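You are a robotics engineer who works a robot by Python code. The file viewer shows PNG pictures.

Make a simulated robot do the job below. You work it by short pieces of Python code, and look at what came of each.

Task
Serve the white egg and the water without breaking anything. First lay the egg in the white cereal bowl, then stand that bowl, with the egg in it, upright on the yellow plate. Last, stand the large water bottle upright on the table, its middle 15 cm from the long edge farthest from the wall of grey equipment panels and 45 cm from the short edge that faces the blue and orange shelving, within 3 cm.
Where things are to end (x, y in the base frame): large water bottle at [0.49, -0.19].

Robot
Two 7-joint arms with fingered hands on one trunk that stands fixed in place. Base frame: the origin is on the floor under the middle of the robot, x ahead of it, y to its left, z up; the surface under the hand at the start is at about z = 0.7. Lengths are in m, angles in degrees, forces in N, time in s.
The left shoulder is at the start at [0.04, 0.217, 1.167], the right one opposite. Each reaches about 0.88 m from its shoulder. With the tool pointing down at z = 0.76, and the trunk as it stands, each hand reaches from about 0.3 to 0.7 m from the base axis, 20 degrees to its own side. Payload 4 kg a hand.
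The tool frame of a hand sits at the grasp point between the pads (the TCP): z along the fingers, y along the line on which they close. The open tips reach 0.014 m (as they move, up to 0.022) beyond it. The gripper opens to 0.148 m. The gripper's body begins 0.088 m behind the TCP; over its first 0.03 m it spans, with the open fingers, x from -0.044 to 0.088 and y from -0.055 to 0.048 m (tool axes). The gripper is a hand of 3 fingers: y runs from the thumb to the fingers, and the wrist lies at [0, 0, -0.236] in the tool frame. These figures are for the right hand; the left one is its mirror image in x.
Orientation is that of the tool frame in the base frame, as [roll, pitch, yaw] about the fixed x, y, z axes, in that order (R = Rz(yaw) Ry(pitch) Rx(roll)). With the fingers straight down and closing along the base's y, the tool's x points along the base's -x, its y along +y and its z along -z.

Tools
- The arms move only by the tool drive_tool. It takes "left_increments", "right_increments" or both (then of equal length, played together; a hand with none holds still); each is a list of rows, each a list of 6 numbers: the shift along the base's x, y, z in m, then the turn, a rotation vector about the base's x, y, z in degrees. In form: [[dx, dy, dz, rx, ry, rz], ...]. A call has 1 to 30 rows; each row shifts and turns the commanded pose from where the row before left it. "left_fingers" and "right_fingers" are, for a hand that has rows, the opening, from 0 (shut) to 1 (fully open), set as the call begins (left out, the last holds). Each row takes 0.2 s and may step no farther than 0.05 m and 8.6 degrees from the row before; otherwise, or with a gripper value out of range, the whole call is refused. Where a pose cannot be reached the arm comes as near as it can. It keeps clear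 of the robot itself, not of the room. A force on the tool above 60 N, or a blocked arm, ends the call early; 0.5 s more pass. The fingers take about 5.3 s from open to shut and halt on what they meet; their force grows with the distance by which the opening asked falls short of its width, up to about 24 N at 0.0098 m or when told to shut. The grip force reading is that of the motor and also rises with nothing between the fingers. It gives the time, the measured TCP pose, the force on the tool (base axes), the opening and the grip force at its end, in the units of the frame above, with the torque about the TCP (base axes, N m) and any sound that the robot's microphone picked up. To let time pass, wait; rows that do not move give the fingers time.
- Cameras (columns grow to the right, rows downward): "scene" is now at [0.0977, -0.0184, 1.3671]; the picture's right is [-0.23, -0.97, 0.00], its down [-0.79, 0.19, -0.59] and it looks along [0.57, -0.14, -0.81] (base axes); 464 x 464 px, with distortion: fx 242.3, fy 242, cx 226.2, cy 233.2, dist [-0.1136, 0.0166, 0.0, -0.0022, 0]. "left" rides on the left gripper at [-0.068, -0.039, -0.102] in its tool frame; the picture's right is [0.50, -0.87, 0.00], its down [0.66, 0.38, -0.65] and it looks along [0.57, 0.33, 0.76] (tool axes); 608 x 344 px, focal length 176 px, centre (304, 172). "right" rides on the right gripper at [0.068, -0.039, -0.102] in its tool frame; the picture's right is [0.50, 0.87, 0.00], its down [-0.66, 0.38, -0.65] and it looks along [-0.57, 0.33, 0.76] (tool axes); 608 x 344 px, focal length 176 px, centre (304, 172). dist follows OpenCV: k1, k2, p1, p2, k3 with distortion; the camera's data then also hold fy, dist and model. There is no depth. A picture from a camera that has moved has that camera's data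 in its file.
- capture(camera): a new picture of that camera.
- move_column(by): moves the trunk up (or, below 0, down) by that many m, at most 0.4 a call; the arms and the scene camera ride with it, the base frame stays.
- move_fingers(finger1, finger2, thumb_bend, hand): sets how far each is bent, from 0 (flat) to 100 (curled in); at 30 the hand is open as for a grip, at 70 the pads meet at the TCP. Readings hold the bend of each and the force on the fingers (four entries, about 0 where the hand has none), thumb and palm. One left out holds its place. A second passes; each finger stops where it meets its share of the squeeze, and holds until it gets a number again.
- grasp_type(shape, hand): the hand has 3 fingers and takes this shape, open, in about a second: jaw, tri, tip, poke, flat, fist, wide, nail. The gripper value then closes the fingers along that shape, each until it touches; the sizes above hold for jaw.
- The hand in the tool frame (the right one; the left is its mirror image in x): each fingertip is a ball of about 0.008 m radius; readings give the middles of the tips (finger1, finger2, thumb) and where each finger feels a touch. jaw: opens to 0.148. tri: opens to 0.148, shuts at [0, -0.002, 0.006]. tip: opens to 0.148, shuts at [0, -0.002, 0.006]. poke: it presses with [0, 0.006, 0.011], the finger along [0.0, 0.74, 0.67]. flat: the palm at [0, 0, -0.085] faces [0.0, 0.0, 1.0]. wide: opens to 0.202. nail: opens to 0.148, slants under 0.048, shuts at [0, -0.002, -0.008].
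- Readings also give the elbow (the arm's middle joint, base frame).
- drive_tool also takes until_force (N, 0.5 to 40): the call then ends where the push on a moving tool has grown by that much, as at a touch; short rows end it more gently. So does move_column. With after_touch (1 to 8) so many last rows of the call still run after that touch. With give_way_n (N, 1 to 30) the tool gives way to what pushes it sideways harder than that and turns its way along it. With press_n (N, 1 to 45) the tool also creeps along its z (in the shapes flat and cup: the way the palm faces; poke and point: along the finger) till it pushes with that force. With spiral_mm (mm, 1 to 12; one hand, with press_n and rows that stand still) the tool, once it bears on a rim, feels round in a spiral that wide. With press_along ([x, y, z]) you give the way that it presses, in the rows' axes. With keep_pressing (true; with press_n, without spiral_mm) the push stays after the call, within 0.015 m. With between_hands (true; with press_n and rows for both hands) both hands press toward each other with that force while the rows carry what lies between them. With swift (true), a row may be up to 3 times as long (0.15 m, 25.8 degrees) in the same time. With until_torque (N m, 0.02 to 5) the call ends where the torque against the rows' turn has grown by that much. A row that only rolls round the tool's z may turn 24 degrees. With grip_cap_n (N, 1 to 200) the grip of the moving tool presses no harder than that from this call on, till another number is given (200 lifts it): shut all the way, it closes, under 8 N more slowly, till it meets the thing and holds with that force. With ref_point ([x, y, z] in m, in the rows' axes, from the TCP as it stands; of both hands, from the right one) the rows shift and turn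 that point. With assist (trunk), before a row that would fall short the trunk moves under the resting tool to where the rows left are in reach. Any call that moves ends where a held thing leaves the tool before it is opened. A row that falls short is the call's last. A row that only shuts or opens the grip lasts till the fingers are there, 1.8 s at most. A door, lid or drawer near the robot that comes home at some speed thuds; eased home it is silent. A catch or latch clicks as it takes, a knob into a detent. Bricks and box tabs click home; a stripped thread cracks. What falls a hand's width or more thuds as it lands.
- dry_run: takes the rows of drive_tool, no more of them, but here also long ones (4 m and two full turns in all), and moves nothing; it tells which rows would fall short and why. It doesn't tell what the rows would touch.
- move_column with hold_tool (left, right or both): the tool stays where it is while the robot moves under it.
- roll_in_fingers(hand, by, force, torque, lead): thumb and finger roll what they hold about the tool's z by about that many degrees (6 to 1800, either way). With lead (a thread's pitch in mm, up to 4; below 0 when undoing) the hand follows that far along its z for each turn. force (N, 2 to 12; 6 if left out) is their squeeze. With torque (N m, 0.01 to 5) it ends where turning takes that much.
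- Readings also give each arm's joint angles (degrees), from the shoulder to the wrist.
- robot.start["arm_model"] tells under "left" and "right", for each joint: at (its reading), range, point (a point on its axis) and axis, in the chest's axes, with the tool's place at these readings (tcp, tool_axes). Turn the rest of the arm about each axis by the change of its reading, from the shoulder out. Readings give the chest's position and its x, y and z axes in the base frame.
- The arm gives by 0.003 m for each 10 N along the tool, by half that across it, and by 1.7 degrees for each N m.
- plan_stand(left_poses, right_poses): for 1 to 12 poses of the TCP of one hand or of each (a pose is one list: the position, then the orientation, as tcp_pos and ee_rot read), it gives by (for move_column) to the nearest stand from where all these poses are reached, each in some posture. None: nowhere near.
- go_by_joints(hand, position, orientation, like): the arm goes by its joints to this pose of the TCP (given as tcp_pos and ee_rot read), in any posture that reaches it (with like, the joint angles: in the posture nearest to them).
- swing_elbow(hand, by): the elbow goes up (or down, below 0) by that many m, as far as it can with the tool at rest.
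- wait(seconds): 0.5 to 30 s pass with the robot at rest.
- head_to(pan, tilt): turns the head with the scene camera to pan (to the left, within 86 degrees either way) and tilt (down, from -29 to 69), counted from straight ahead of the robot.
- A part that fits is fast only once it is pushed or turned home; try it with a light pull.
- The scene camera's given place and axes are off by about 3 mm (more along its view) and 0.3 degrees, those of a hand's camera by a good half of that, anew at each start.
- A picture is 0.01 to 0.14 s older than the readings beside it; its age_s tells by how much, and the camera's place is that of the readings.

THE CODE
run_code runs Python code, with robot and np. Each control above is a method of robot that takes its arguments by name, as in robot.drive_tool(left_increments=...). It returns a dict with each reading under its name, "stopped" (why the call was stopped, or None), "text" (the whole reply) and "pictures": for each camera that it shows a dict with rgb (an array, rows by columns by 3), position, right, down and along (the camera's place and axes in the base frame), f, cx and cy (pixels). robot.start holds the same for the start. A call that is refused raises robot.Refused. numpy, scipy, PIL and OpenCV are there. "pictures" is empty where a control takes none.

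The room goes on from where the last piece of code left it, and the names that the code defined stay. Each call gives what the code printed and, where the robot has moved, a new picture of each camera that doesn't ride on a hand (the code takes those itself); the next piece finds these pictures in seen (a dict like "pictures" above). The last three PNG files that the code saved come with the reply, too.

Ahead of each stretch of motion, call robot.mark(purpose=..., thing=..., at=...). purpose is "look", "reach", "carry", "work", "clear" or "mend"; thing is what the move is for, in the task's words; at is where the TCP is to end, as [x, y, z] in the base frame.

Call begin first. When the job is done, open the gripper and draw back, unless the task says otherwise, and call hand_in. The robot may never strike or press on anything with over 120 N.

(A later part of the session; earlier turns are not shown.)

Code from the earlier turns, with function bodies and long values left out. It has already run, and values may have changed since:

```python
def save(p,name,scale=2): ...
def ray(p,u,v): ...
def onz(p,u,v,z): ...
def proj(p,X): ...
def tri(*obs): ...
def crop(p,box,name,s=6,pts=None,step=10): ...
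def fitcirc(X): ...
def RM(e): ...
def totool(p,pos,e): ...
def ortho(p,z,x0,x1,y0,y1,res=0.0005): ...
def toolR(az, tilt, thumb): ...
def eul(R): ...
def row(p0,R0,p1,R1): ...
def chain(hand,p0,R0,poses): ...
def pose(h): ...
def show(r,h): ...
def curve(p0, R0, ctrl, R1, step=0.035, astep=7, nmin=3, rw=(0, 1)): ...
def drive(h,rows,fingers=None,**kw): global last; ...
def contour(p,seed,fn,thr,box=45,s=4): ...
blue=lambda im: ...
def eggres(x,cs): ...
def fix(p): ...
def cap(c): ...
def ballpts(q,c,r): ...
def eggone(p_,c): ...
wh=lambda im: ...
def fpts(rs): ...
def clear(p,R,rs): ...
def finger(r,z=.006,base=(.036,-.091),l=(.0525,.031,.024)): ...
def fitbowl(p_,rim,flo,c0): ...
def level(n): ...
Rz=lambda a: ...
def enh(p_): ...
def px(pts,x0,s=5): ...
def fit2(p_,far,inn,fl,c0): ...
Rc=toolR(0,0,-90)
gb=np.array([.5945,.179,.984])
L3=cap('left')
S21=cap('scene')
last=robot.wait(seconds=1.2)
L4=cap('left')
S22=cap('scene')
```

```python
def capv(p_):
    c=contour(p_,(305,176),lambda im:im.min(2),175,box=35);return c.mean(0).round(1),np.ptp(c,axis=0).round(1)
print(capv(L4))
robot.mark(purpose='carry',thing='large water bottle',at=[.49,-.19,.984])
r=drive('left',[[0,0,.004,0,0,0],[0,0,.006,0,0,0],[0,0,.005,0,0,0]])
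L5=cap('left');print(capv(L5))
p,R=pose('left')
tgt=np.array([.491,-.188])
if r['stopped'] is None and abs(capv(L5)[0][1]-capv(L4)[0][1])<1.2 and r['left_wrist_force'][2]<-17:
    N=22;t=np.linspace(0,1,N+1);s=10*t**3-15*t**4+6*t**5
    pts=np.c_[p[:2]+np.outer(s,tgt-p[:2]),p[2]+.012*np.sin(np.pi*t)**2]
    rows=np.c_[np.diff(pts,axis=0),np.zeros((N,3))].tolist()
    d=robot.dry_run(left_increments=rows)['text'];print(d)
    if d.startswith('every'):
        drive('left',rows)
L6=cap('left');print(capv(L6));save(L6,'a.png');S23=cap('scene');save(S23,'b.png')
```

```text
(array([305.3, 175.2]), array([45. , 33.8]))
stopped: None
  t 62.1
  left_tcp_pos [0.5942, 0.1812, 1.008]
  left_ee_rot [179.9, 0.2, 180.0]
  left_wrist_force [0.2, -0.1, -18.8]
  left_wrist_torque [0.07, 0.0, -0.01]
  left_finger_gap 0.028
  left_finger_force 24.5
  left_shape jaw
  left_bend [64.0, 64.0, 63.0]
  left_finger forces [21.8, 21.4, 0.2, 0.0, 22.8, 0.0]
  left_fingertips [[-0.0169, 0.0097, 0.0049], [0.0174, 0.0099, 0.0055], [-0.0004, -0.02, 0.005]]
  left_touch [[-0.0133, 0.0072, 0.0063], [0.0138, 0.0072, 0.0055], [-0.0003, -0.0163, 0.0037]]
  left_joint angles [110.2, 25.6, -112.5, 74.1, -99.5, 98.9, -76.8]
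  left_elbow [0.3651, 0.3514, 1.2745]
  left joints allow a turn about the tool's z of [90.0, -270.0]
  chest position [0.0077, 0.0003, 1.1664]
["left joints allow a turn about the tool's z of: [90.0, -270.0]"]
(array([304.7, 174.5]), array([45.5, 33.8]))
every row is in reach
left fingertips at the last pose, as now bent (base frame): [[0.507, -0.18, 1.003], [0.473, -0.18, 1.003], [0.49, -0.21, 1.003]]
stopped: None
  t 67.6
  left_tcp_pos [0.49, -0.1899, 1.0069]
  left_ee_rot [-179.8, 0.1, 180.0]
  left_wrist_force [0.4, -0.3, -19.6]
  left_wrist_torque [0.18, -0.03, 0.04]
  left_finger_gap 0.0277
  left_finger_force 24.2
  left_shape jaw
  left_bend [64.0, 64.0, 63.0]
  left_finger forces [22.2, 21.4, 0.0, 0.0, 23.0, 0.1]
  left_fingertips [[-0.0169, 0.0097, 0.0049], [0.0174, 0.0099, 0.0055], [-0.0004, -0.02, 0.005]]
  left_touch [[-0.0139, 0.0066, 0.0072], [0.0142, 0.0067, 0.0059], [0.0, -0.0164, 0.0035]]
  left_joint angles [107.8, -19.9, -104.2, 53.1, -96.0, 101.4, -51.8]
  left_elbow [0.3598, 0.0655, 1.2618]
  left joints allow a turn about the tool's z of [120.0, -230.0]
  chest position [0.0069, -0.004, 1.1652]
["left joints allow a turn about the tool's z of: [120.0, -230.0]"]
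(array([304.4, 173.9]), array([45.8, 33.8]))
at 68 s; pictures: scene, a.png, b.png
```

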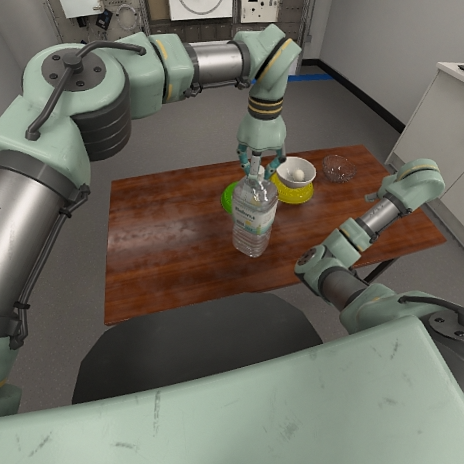

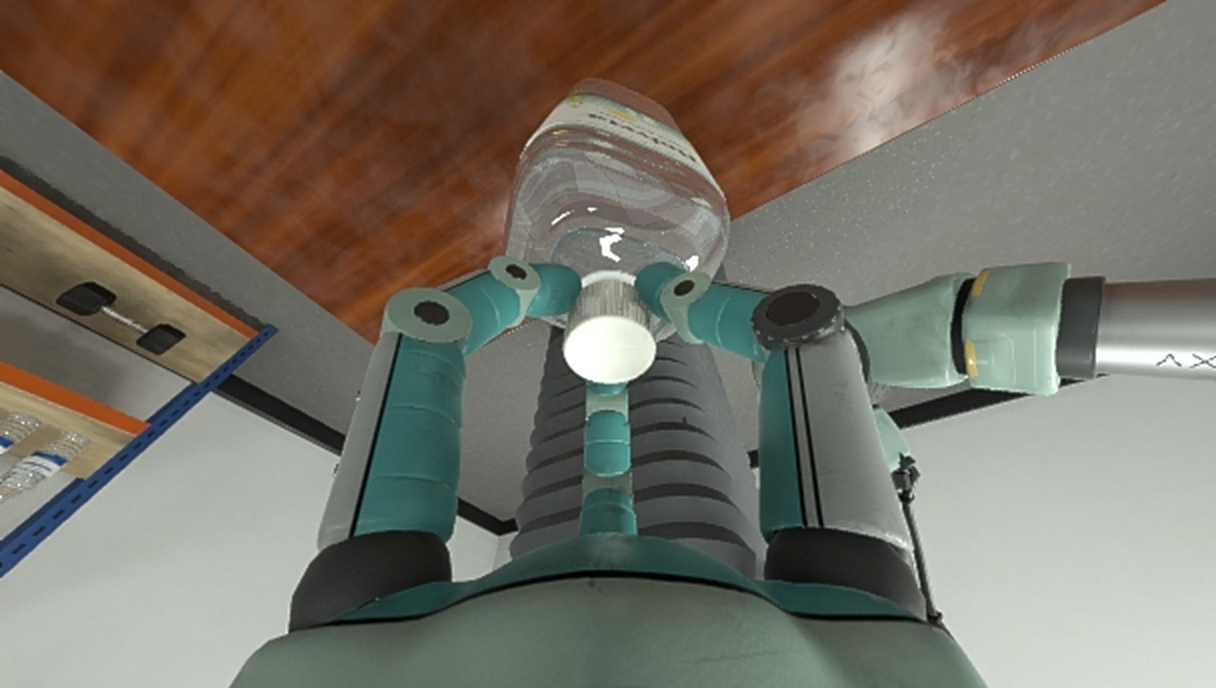

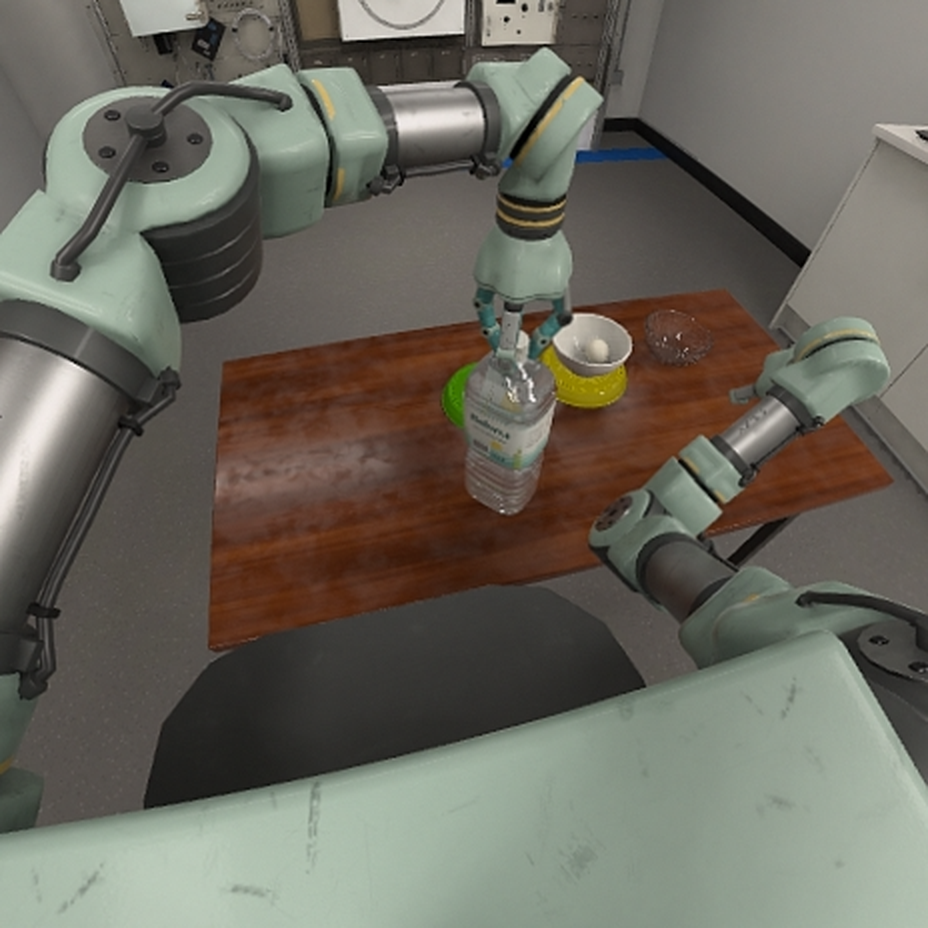

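```python
robot.mark(purpose='carry',thing='large water bottle',at=[.49,-.19,.984])
r=drive('left',[[0,0,-.004,0,0,0]]*4+[[0,0,-.002,0,0,0]]*8,until_force=17)
L7=cap('left');save(L7,'a.png')
```

```text
stopped: stopped in row 12 (left hand): the force on the tool changed by as much as was asked; the commanded pose now lies on the row's line, as far along as the tool got
  t 70.7
  left_tcp_pos [0.4896, -0.1895, 0.9854]
  left_ee_rot [-179.7, 0.0, 180.0]
  left_wrist_force [0.0, -1.2, -14.8]
  left_wrist_torque [-0.04, 0.01, 0.0]
  left_finger_gap 0.0272
  left_finger_force 24.0
  left_shape jaw
  left_bend [65.0, 65.0, 63.0]
  left_finger forces [21.1, 21.0, 0.1, 0.0, 22.9, 0.0]
  left_fingertips [[-0.0152, 0.0105, 0.0047], [0.0156, 0.01, 0.0047], [-0.0004, -0.02, 0.005]]
  left_touch [[-0.0127, 0.007, 0.0038], [0.0141, 0.0064, 0.0037], [0.0014, -0.0161, 0.0036]]
  left_joint angles [105.4, -19.6, -104.9, 54.3, -96.7, 98.9, -49.9]
  left_elbow [0.365, 0.0648, 1.2479]
  left joints allow a turn about the tool's z of [120.0, -220.0]
  chest position [0.0066, -0.0041, 1.1652]
["left joints allow a turn about the tool's z of: [120.0, -220.0]", "stopped in row 12 (left hand): the force on the tool changed by as much as was asked; the commanded pose now lies on the row's line, as far along as the tool got"]
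at 71 s; pictures: scene, a.png
```

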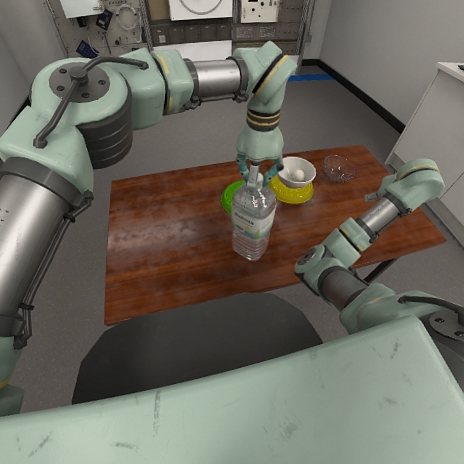

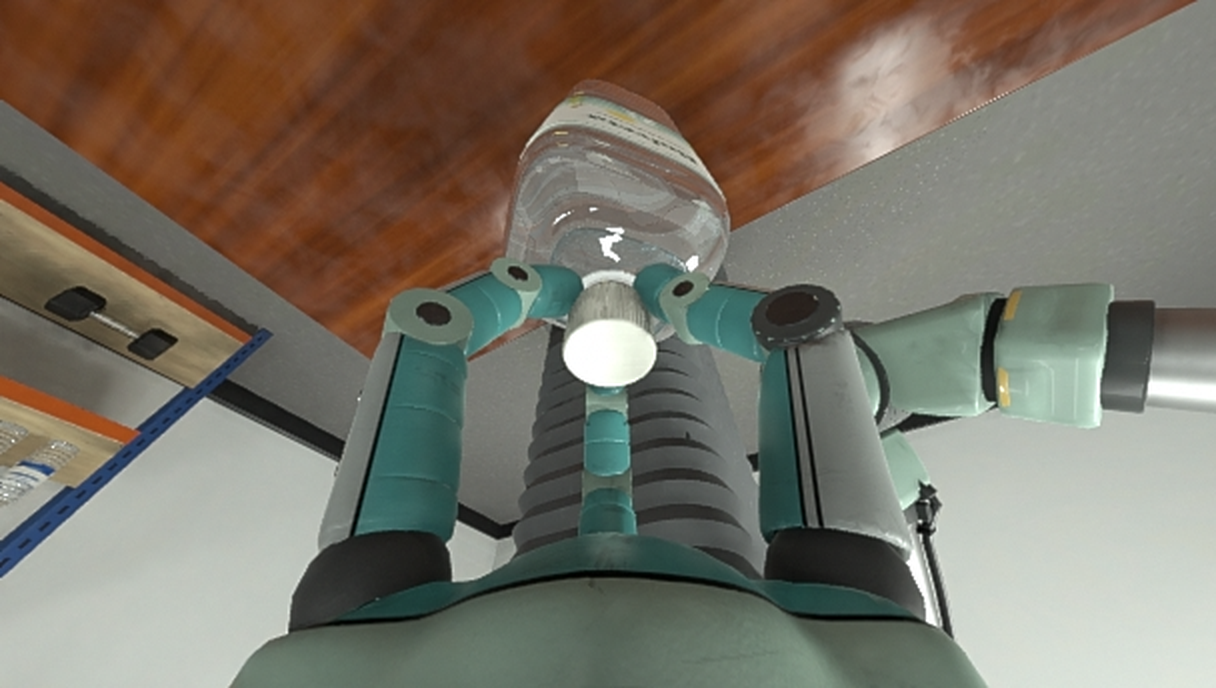

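```python
r=drive('left',[[0,0,-.002,0,0,0],[0,0,-.002,0,0,0],[0,0,-.001,0,0,0]])
if r['left_wrist_force'][2]>-12:
    robot.mark(purpose='clear',thing='large water bottle',at=[.43,0.03,1.07])
    drive('left',[[0]*6]*2,0.45)
L8=cap('left');save(L8,'a.png')
```

```text
stopped: None
  t 71.6
  left_tcp_pos [0.4893, -0.189, 0.9853]
  left_ee_rot [-179.6, 0.0, -180.0]
  left_wrist_force [-0.3, -1.6, -7.8]
  left_wrist_torque [-0.06, 0.04, 0.02]
  left_finger_gap 0.0272
  left_finger_force 23.7
  left_shape jaw
  left_bend [65.0, 65.0, 63.0]
  left_finger forces [22.5, 23.7, 0.0, 0.1, 25.7, 0.1]
  left_fingertips [[-0.0152, 0.0105, 0.0047], [0.0156, 0.01, 0.0047], [-0.0004, -0.02, 0.005]]
  left_touch [[-0.0138, 0.006, 0.0058], [0.0142, 0.0075, 0.0058], [0.001, -0.0166, 0.0045]]
  left_joint angles [105.3, -19.4, -104.9, 54.4, -96.8, 98.7, -49.7]
  left_elbow [0.3658, 0.0687, 1.2478]
  left joints allow a turn about the tool's z of [120.0, -220.0]
  chest position [0.0055, -0.0034, 1.1675]
["left joints allow a turn about the tool's z of: [120.0, -220.0]"]
stopped: None
  t 75.0
  left_tcp_pos [0.4889, -0.1895, 0.9861]
  left_ee_rot [-179.7, 0.1, -180.0]
  left_wrist_force [-0.8, 0.6, 0.1]
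  left_mean force [-0.2, -0.71, -3.09]
  left_wrist_torque [0.0, 0.03, 0.02]
  left_finger_gap 0.0664
  left_finger_force 0.1
  left_shape jaw
  left_bend [52.0, 52.0, 52.0]
  left_finger forces [0.0, 0.0, 0.0, 0.0, 0.1, 0.0]
  left_fingertips [[-0.0353, 0.0199, 0.0059], [0.0352, 0.0196, 0.0059], [-0.0001, -0.0408, 0.006]]
  left_joint angles [105.3, -19.7, -105.0, 53.8, -96.7, 98.9, -50.2]
  left_elbow [0.3653, 0.0674, 1.2462]
  left joints allow a turn about the tool's z of [120.0, -230.0]
  chest position [0.0065, -0.0032, 1.1654]
["left joints allow a turn about the tool's z of: [120.0, -230.0]"]
at 75 s; pictures: scene, a.png
```

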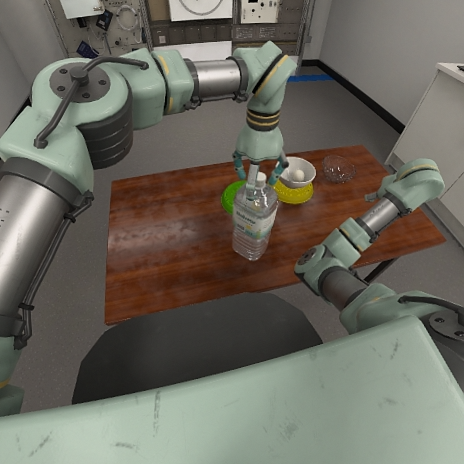

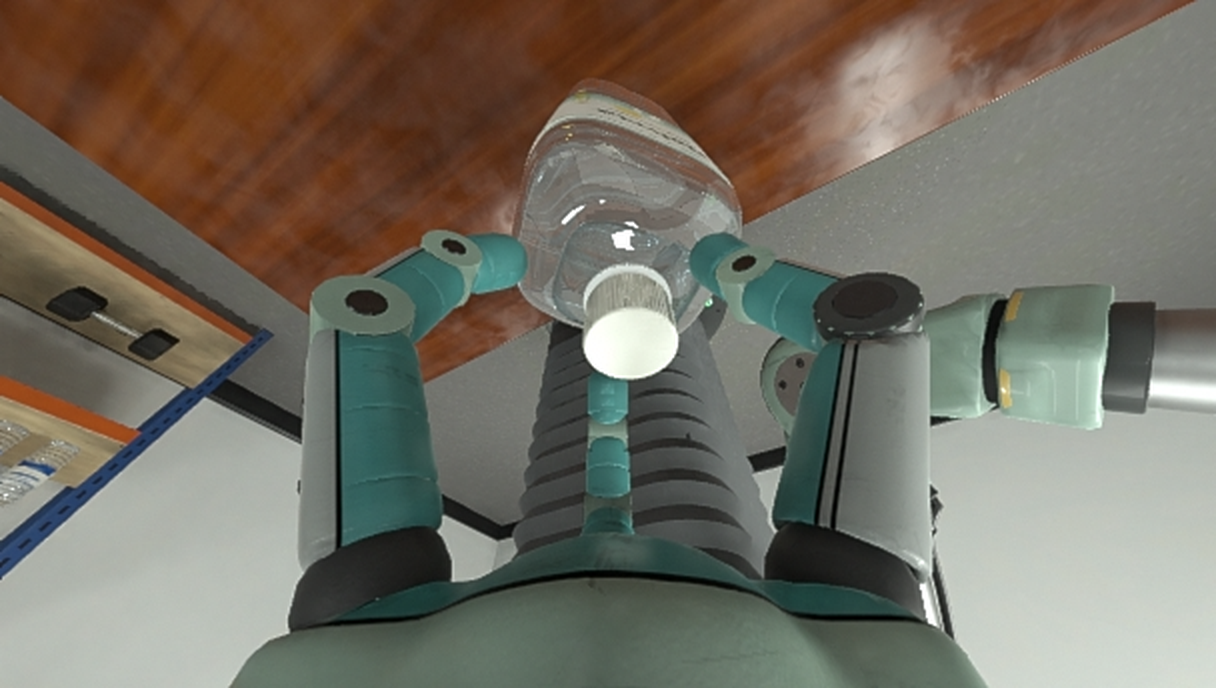

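```python
L9=cap('left');c=contour(L9,(314,171),lambda im:im.min(2),175,box=35);print('cap',fitcirc([onz(L9,*q,1.004) for q in c]))
p,R=pose('left');end=np.array([.46,.03,1.07])
rows=curve(p,R,[p+[0,0,.06],p+[0,0,.10],p+[-.01,.05,.09],end],Rc,step=.032)
print((p+np.cumsum(np.array(rows)[:,:3],0)).round(3)[:5],robot.dry_run(left_increments=rows)['text'])
robot.mark(purpose='clear',thing='large water bottle',at=list(end))
drive('left',rows,0.8)
S24=cap('scene');L10=cap('left');R24=cap('right')
crop(S24,(205,135,365,275),'a.png',7,proj(S24,[[.49,-.19,1.004],[.49,-.19,.696]]));save(S24,'b.png');save(R24,'c.png')
```

```text
cap (array([ 0.4912, -0.1968]), np.float64(0.0148), 0.0001)
[[ 0.489 -0.189  0.994]
 [ 0.489 -0.189  1.012]
 [ 0.488 -0.185  1.041]
 [ 0.485 -0.168  1.064]
 [ 0.481 -0.141  1.072]] every row is in reach
left fingertips at the last pose, as now bent (base frame): [[0.496, 0.05, 1.058], [0.426, 0.05, 1.058], [0.461, -0.011, 1.058]]
stopped: None
  t 78.0
  left_tcp_pos [0.4623, 0.0302, 1.0631]
  left_ee_rot [179.8, 0.2, -180.0]
  left_wrist_force [-0.3, -0.2, -0.4]
  left_wrist_torque [-0.01, -0.04, 0.03]
  left_finger_gap 0.117
  left_finger_force 0.0
  left_shape jaw
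  left_bend [38.0, 38.0, 39.0]
  left_finger forces [0.1, 0.0, 0.0, 0.0, 0.0, 0.1]
  left_fingertips [[-0.0578, 0.0325, 0.0055], [0.0582, 0.0331, 0.0055], [0.0, -0.0664, 0.0062]]
  left_joint angles [117.1, 16.7, -102.9, 97.3, -95.8, 99.5, -44.5]
  left_elbow [0.3624, 0.2945, 1.3237]
  left joints allow a turn about the tool's z of [120.0, -220.0]
  chest position [0.0058, -0.0007, 1.1653]
["left joints allow a turn about the tool's z of: [120.0, -220.0]"]
at 78 s; pictures: scene, a.png, b.png, c.png
```

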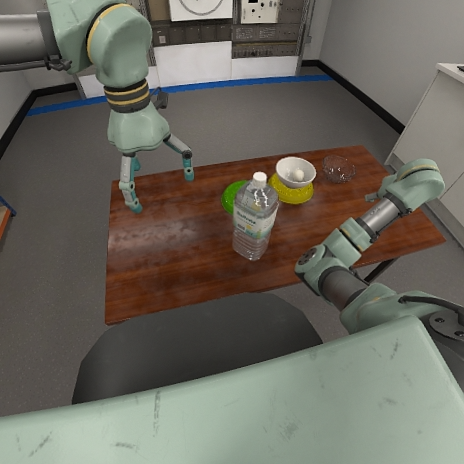

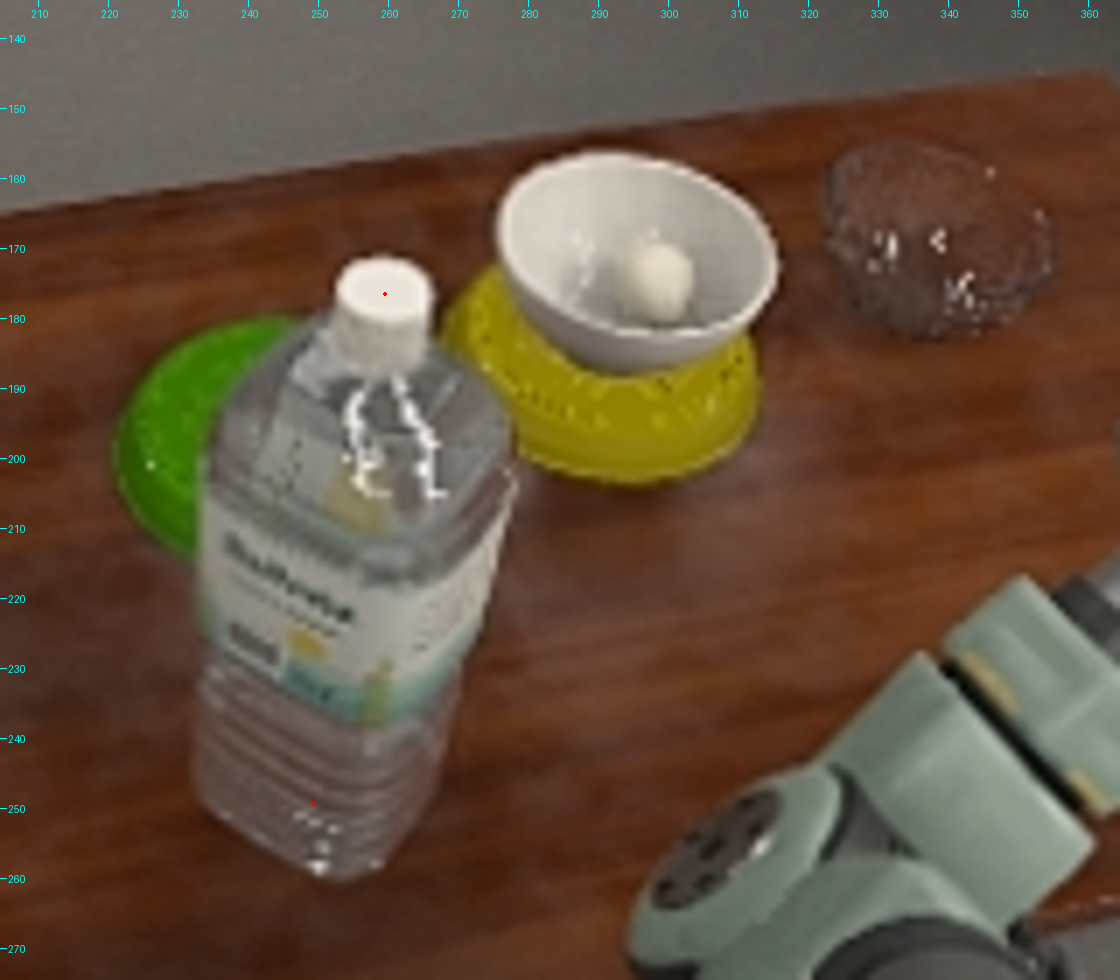

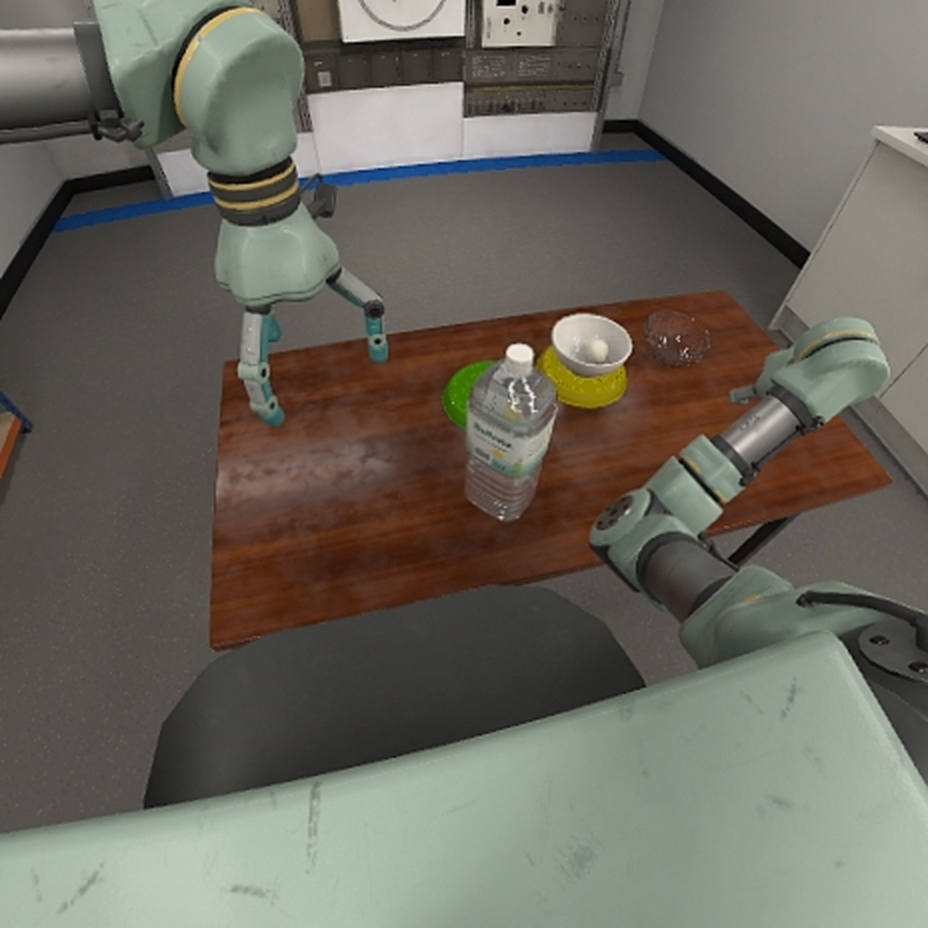

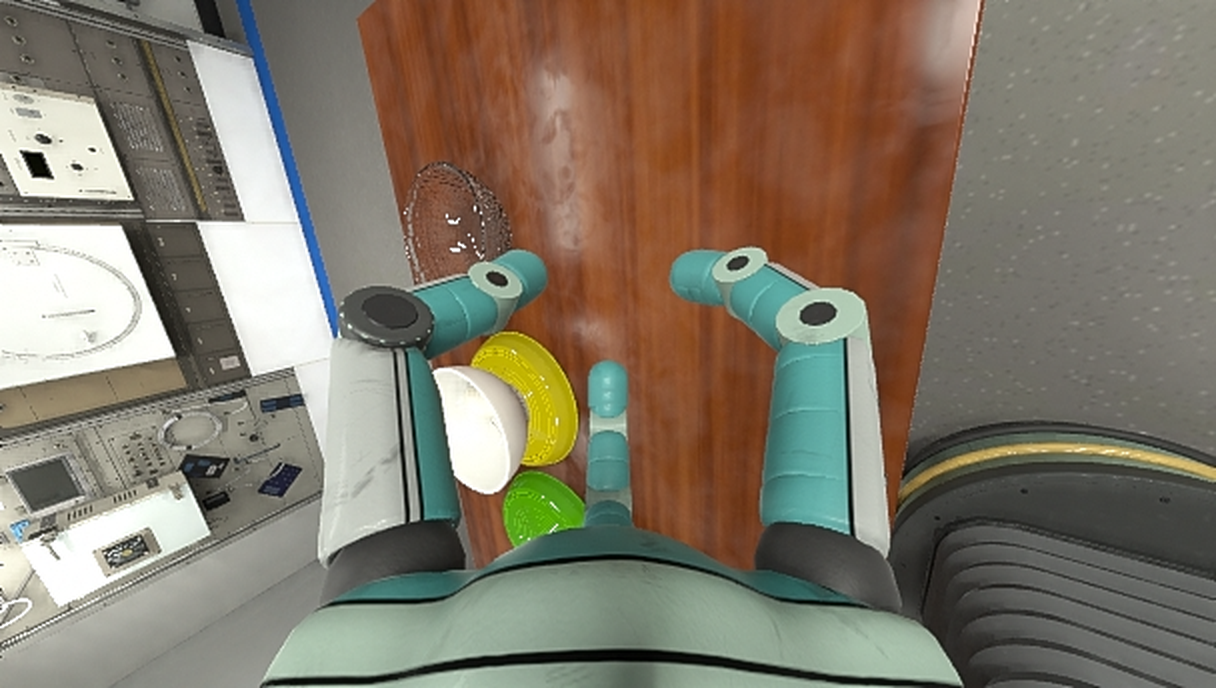

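```python
S25=cap('scene')
for s_ in (S24,S25):
    c=contour(s_,(259,176),lambda im:im.min(2),185,box=12);print(c.mean(0),onz(s_,*c.mean(0),1.004).round(4))
crop(S25,(205,135,365,275),'a.png',6)
```

```text
[259.6125  176.21875] [ 0.491  -0.1906  1.004 ]
[259.6125 176.2125] [ 0.491  -0.1907  1.004 ]
at 78 s; pictures: a.png
```

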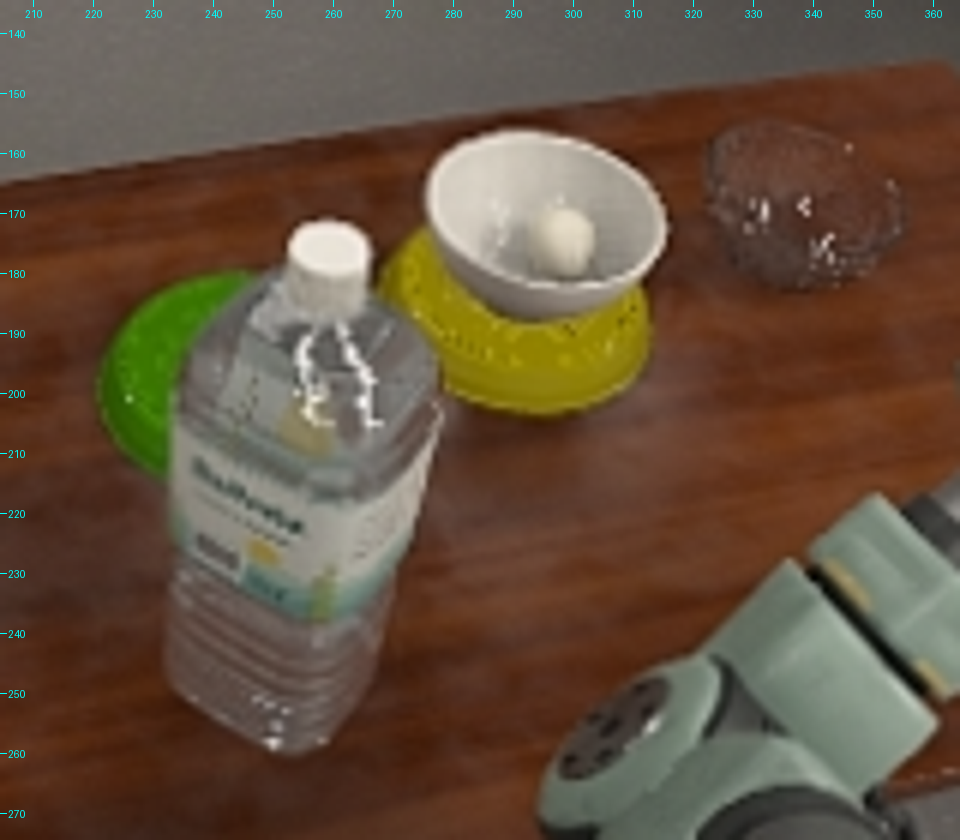

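Request:
hand_in()

```text
Handed in.
```

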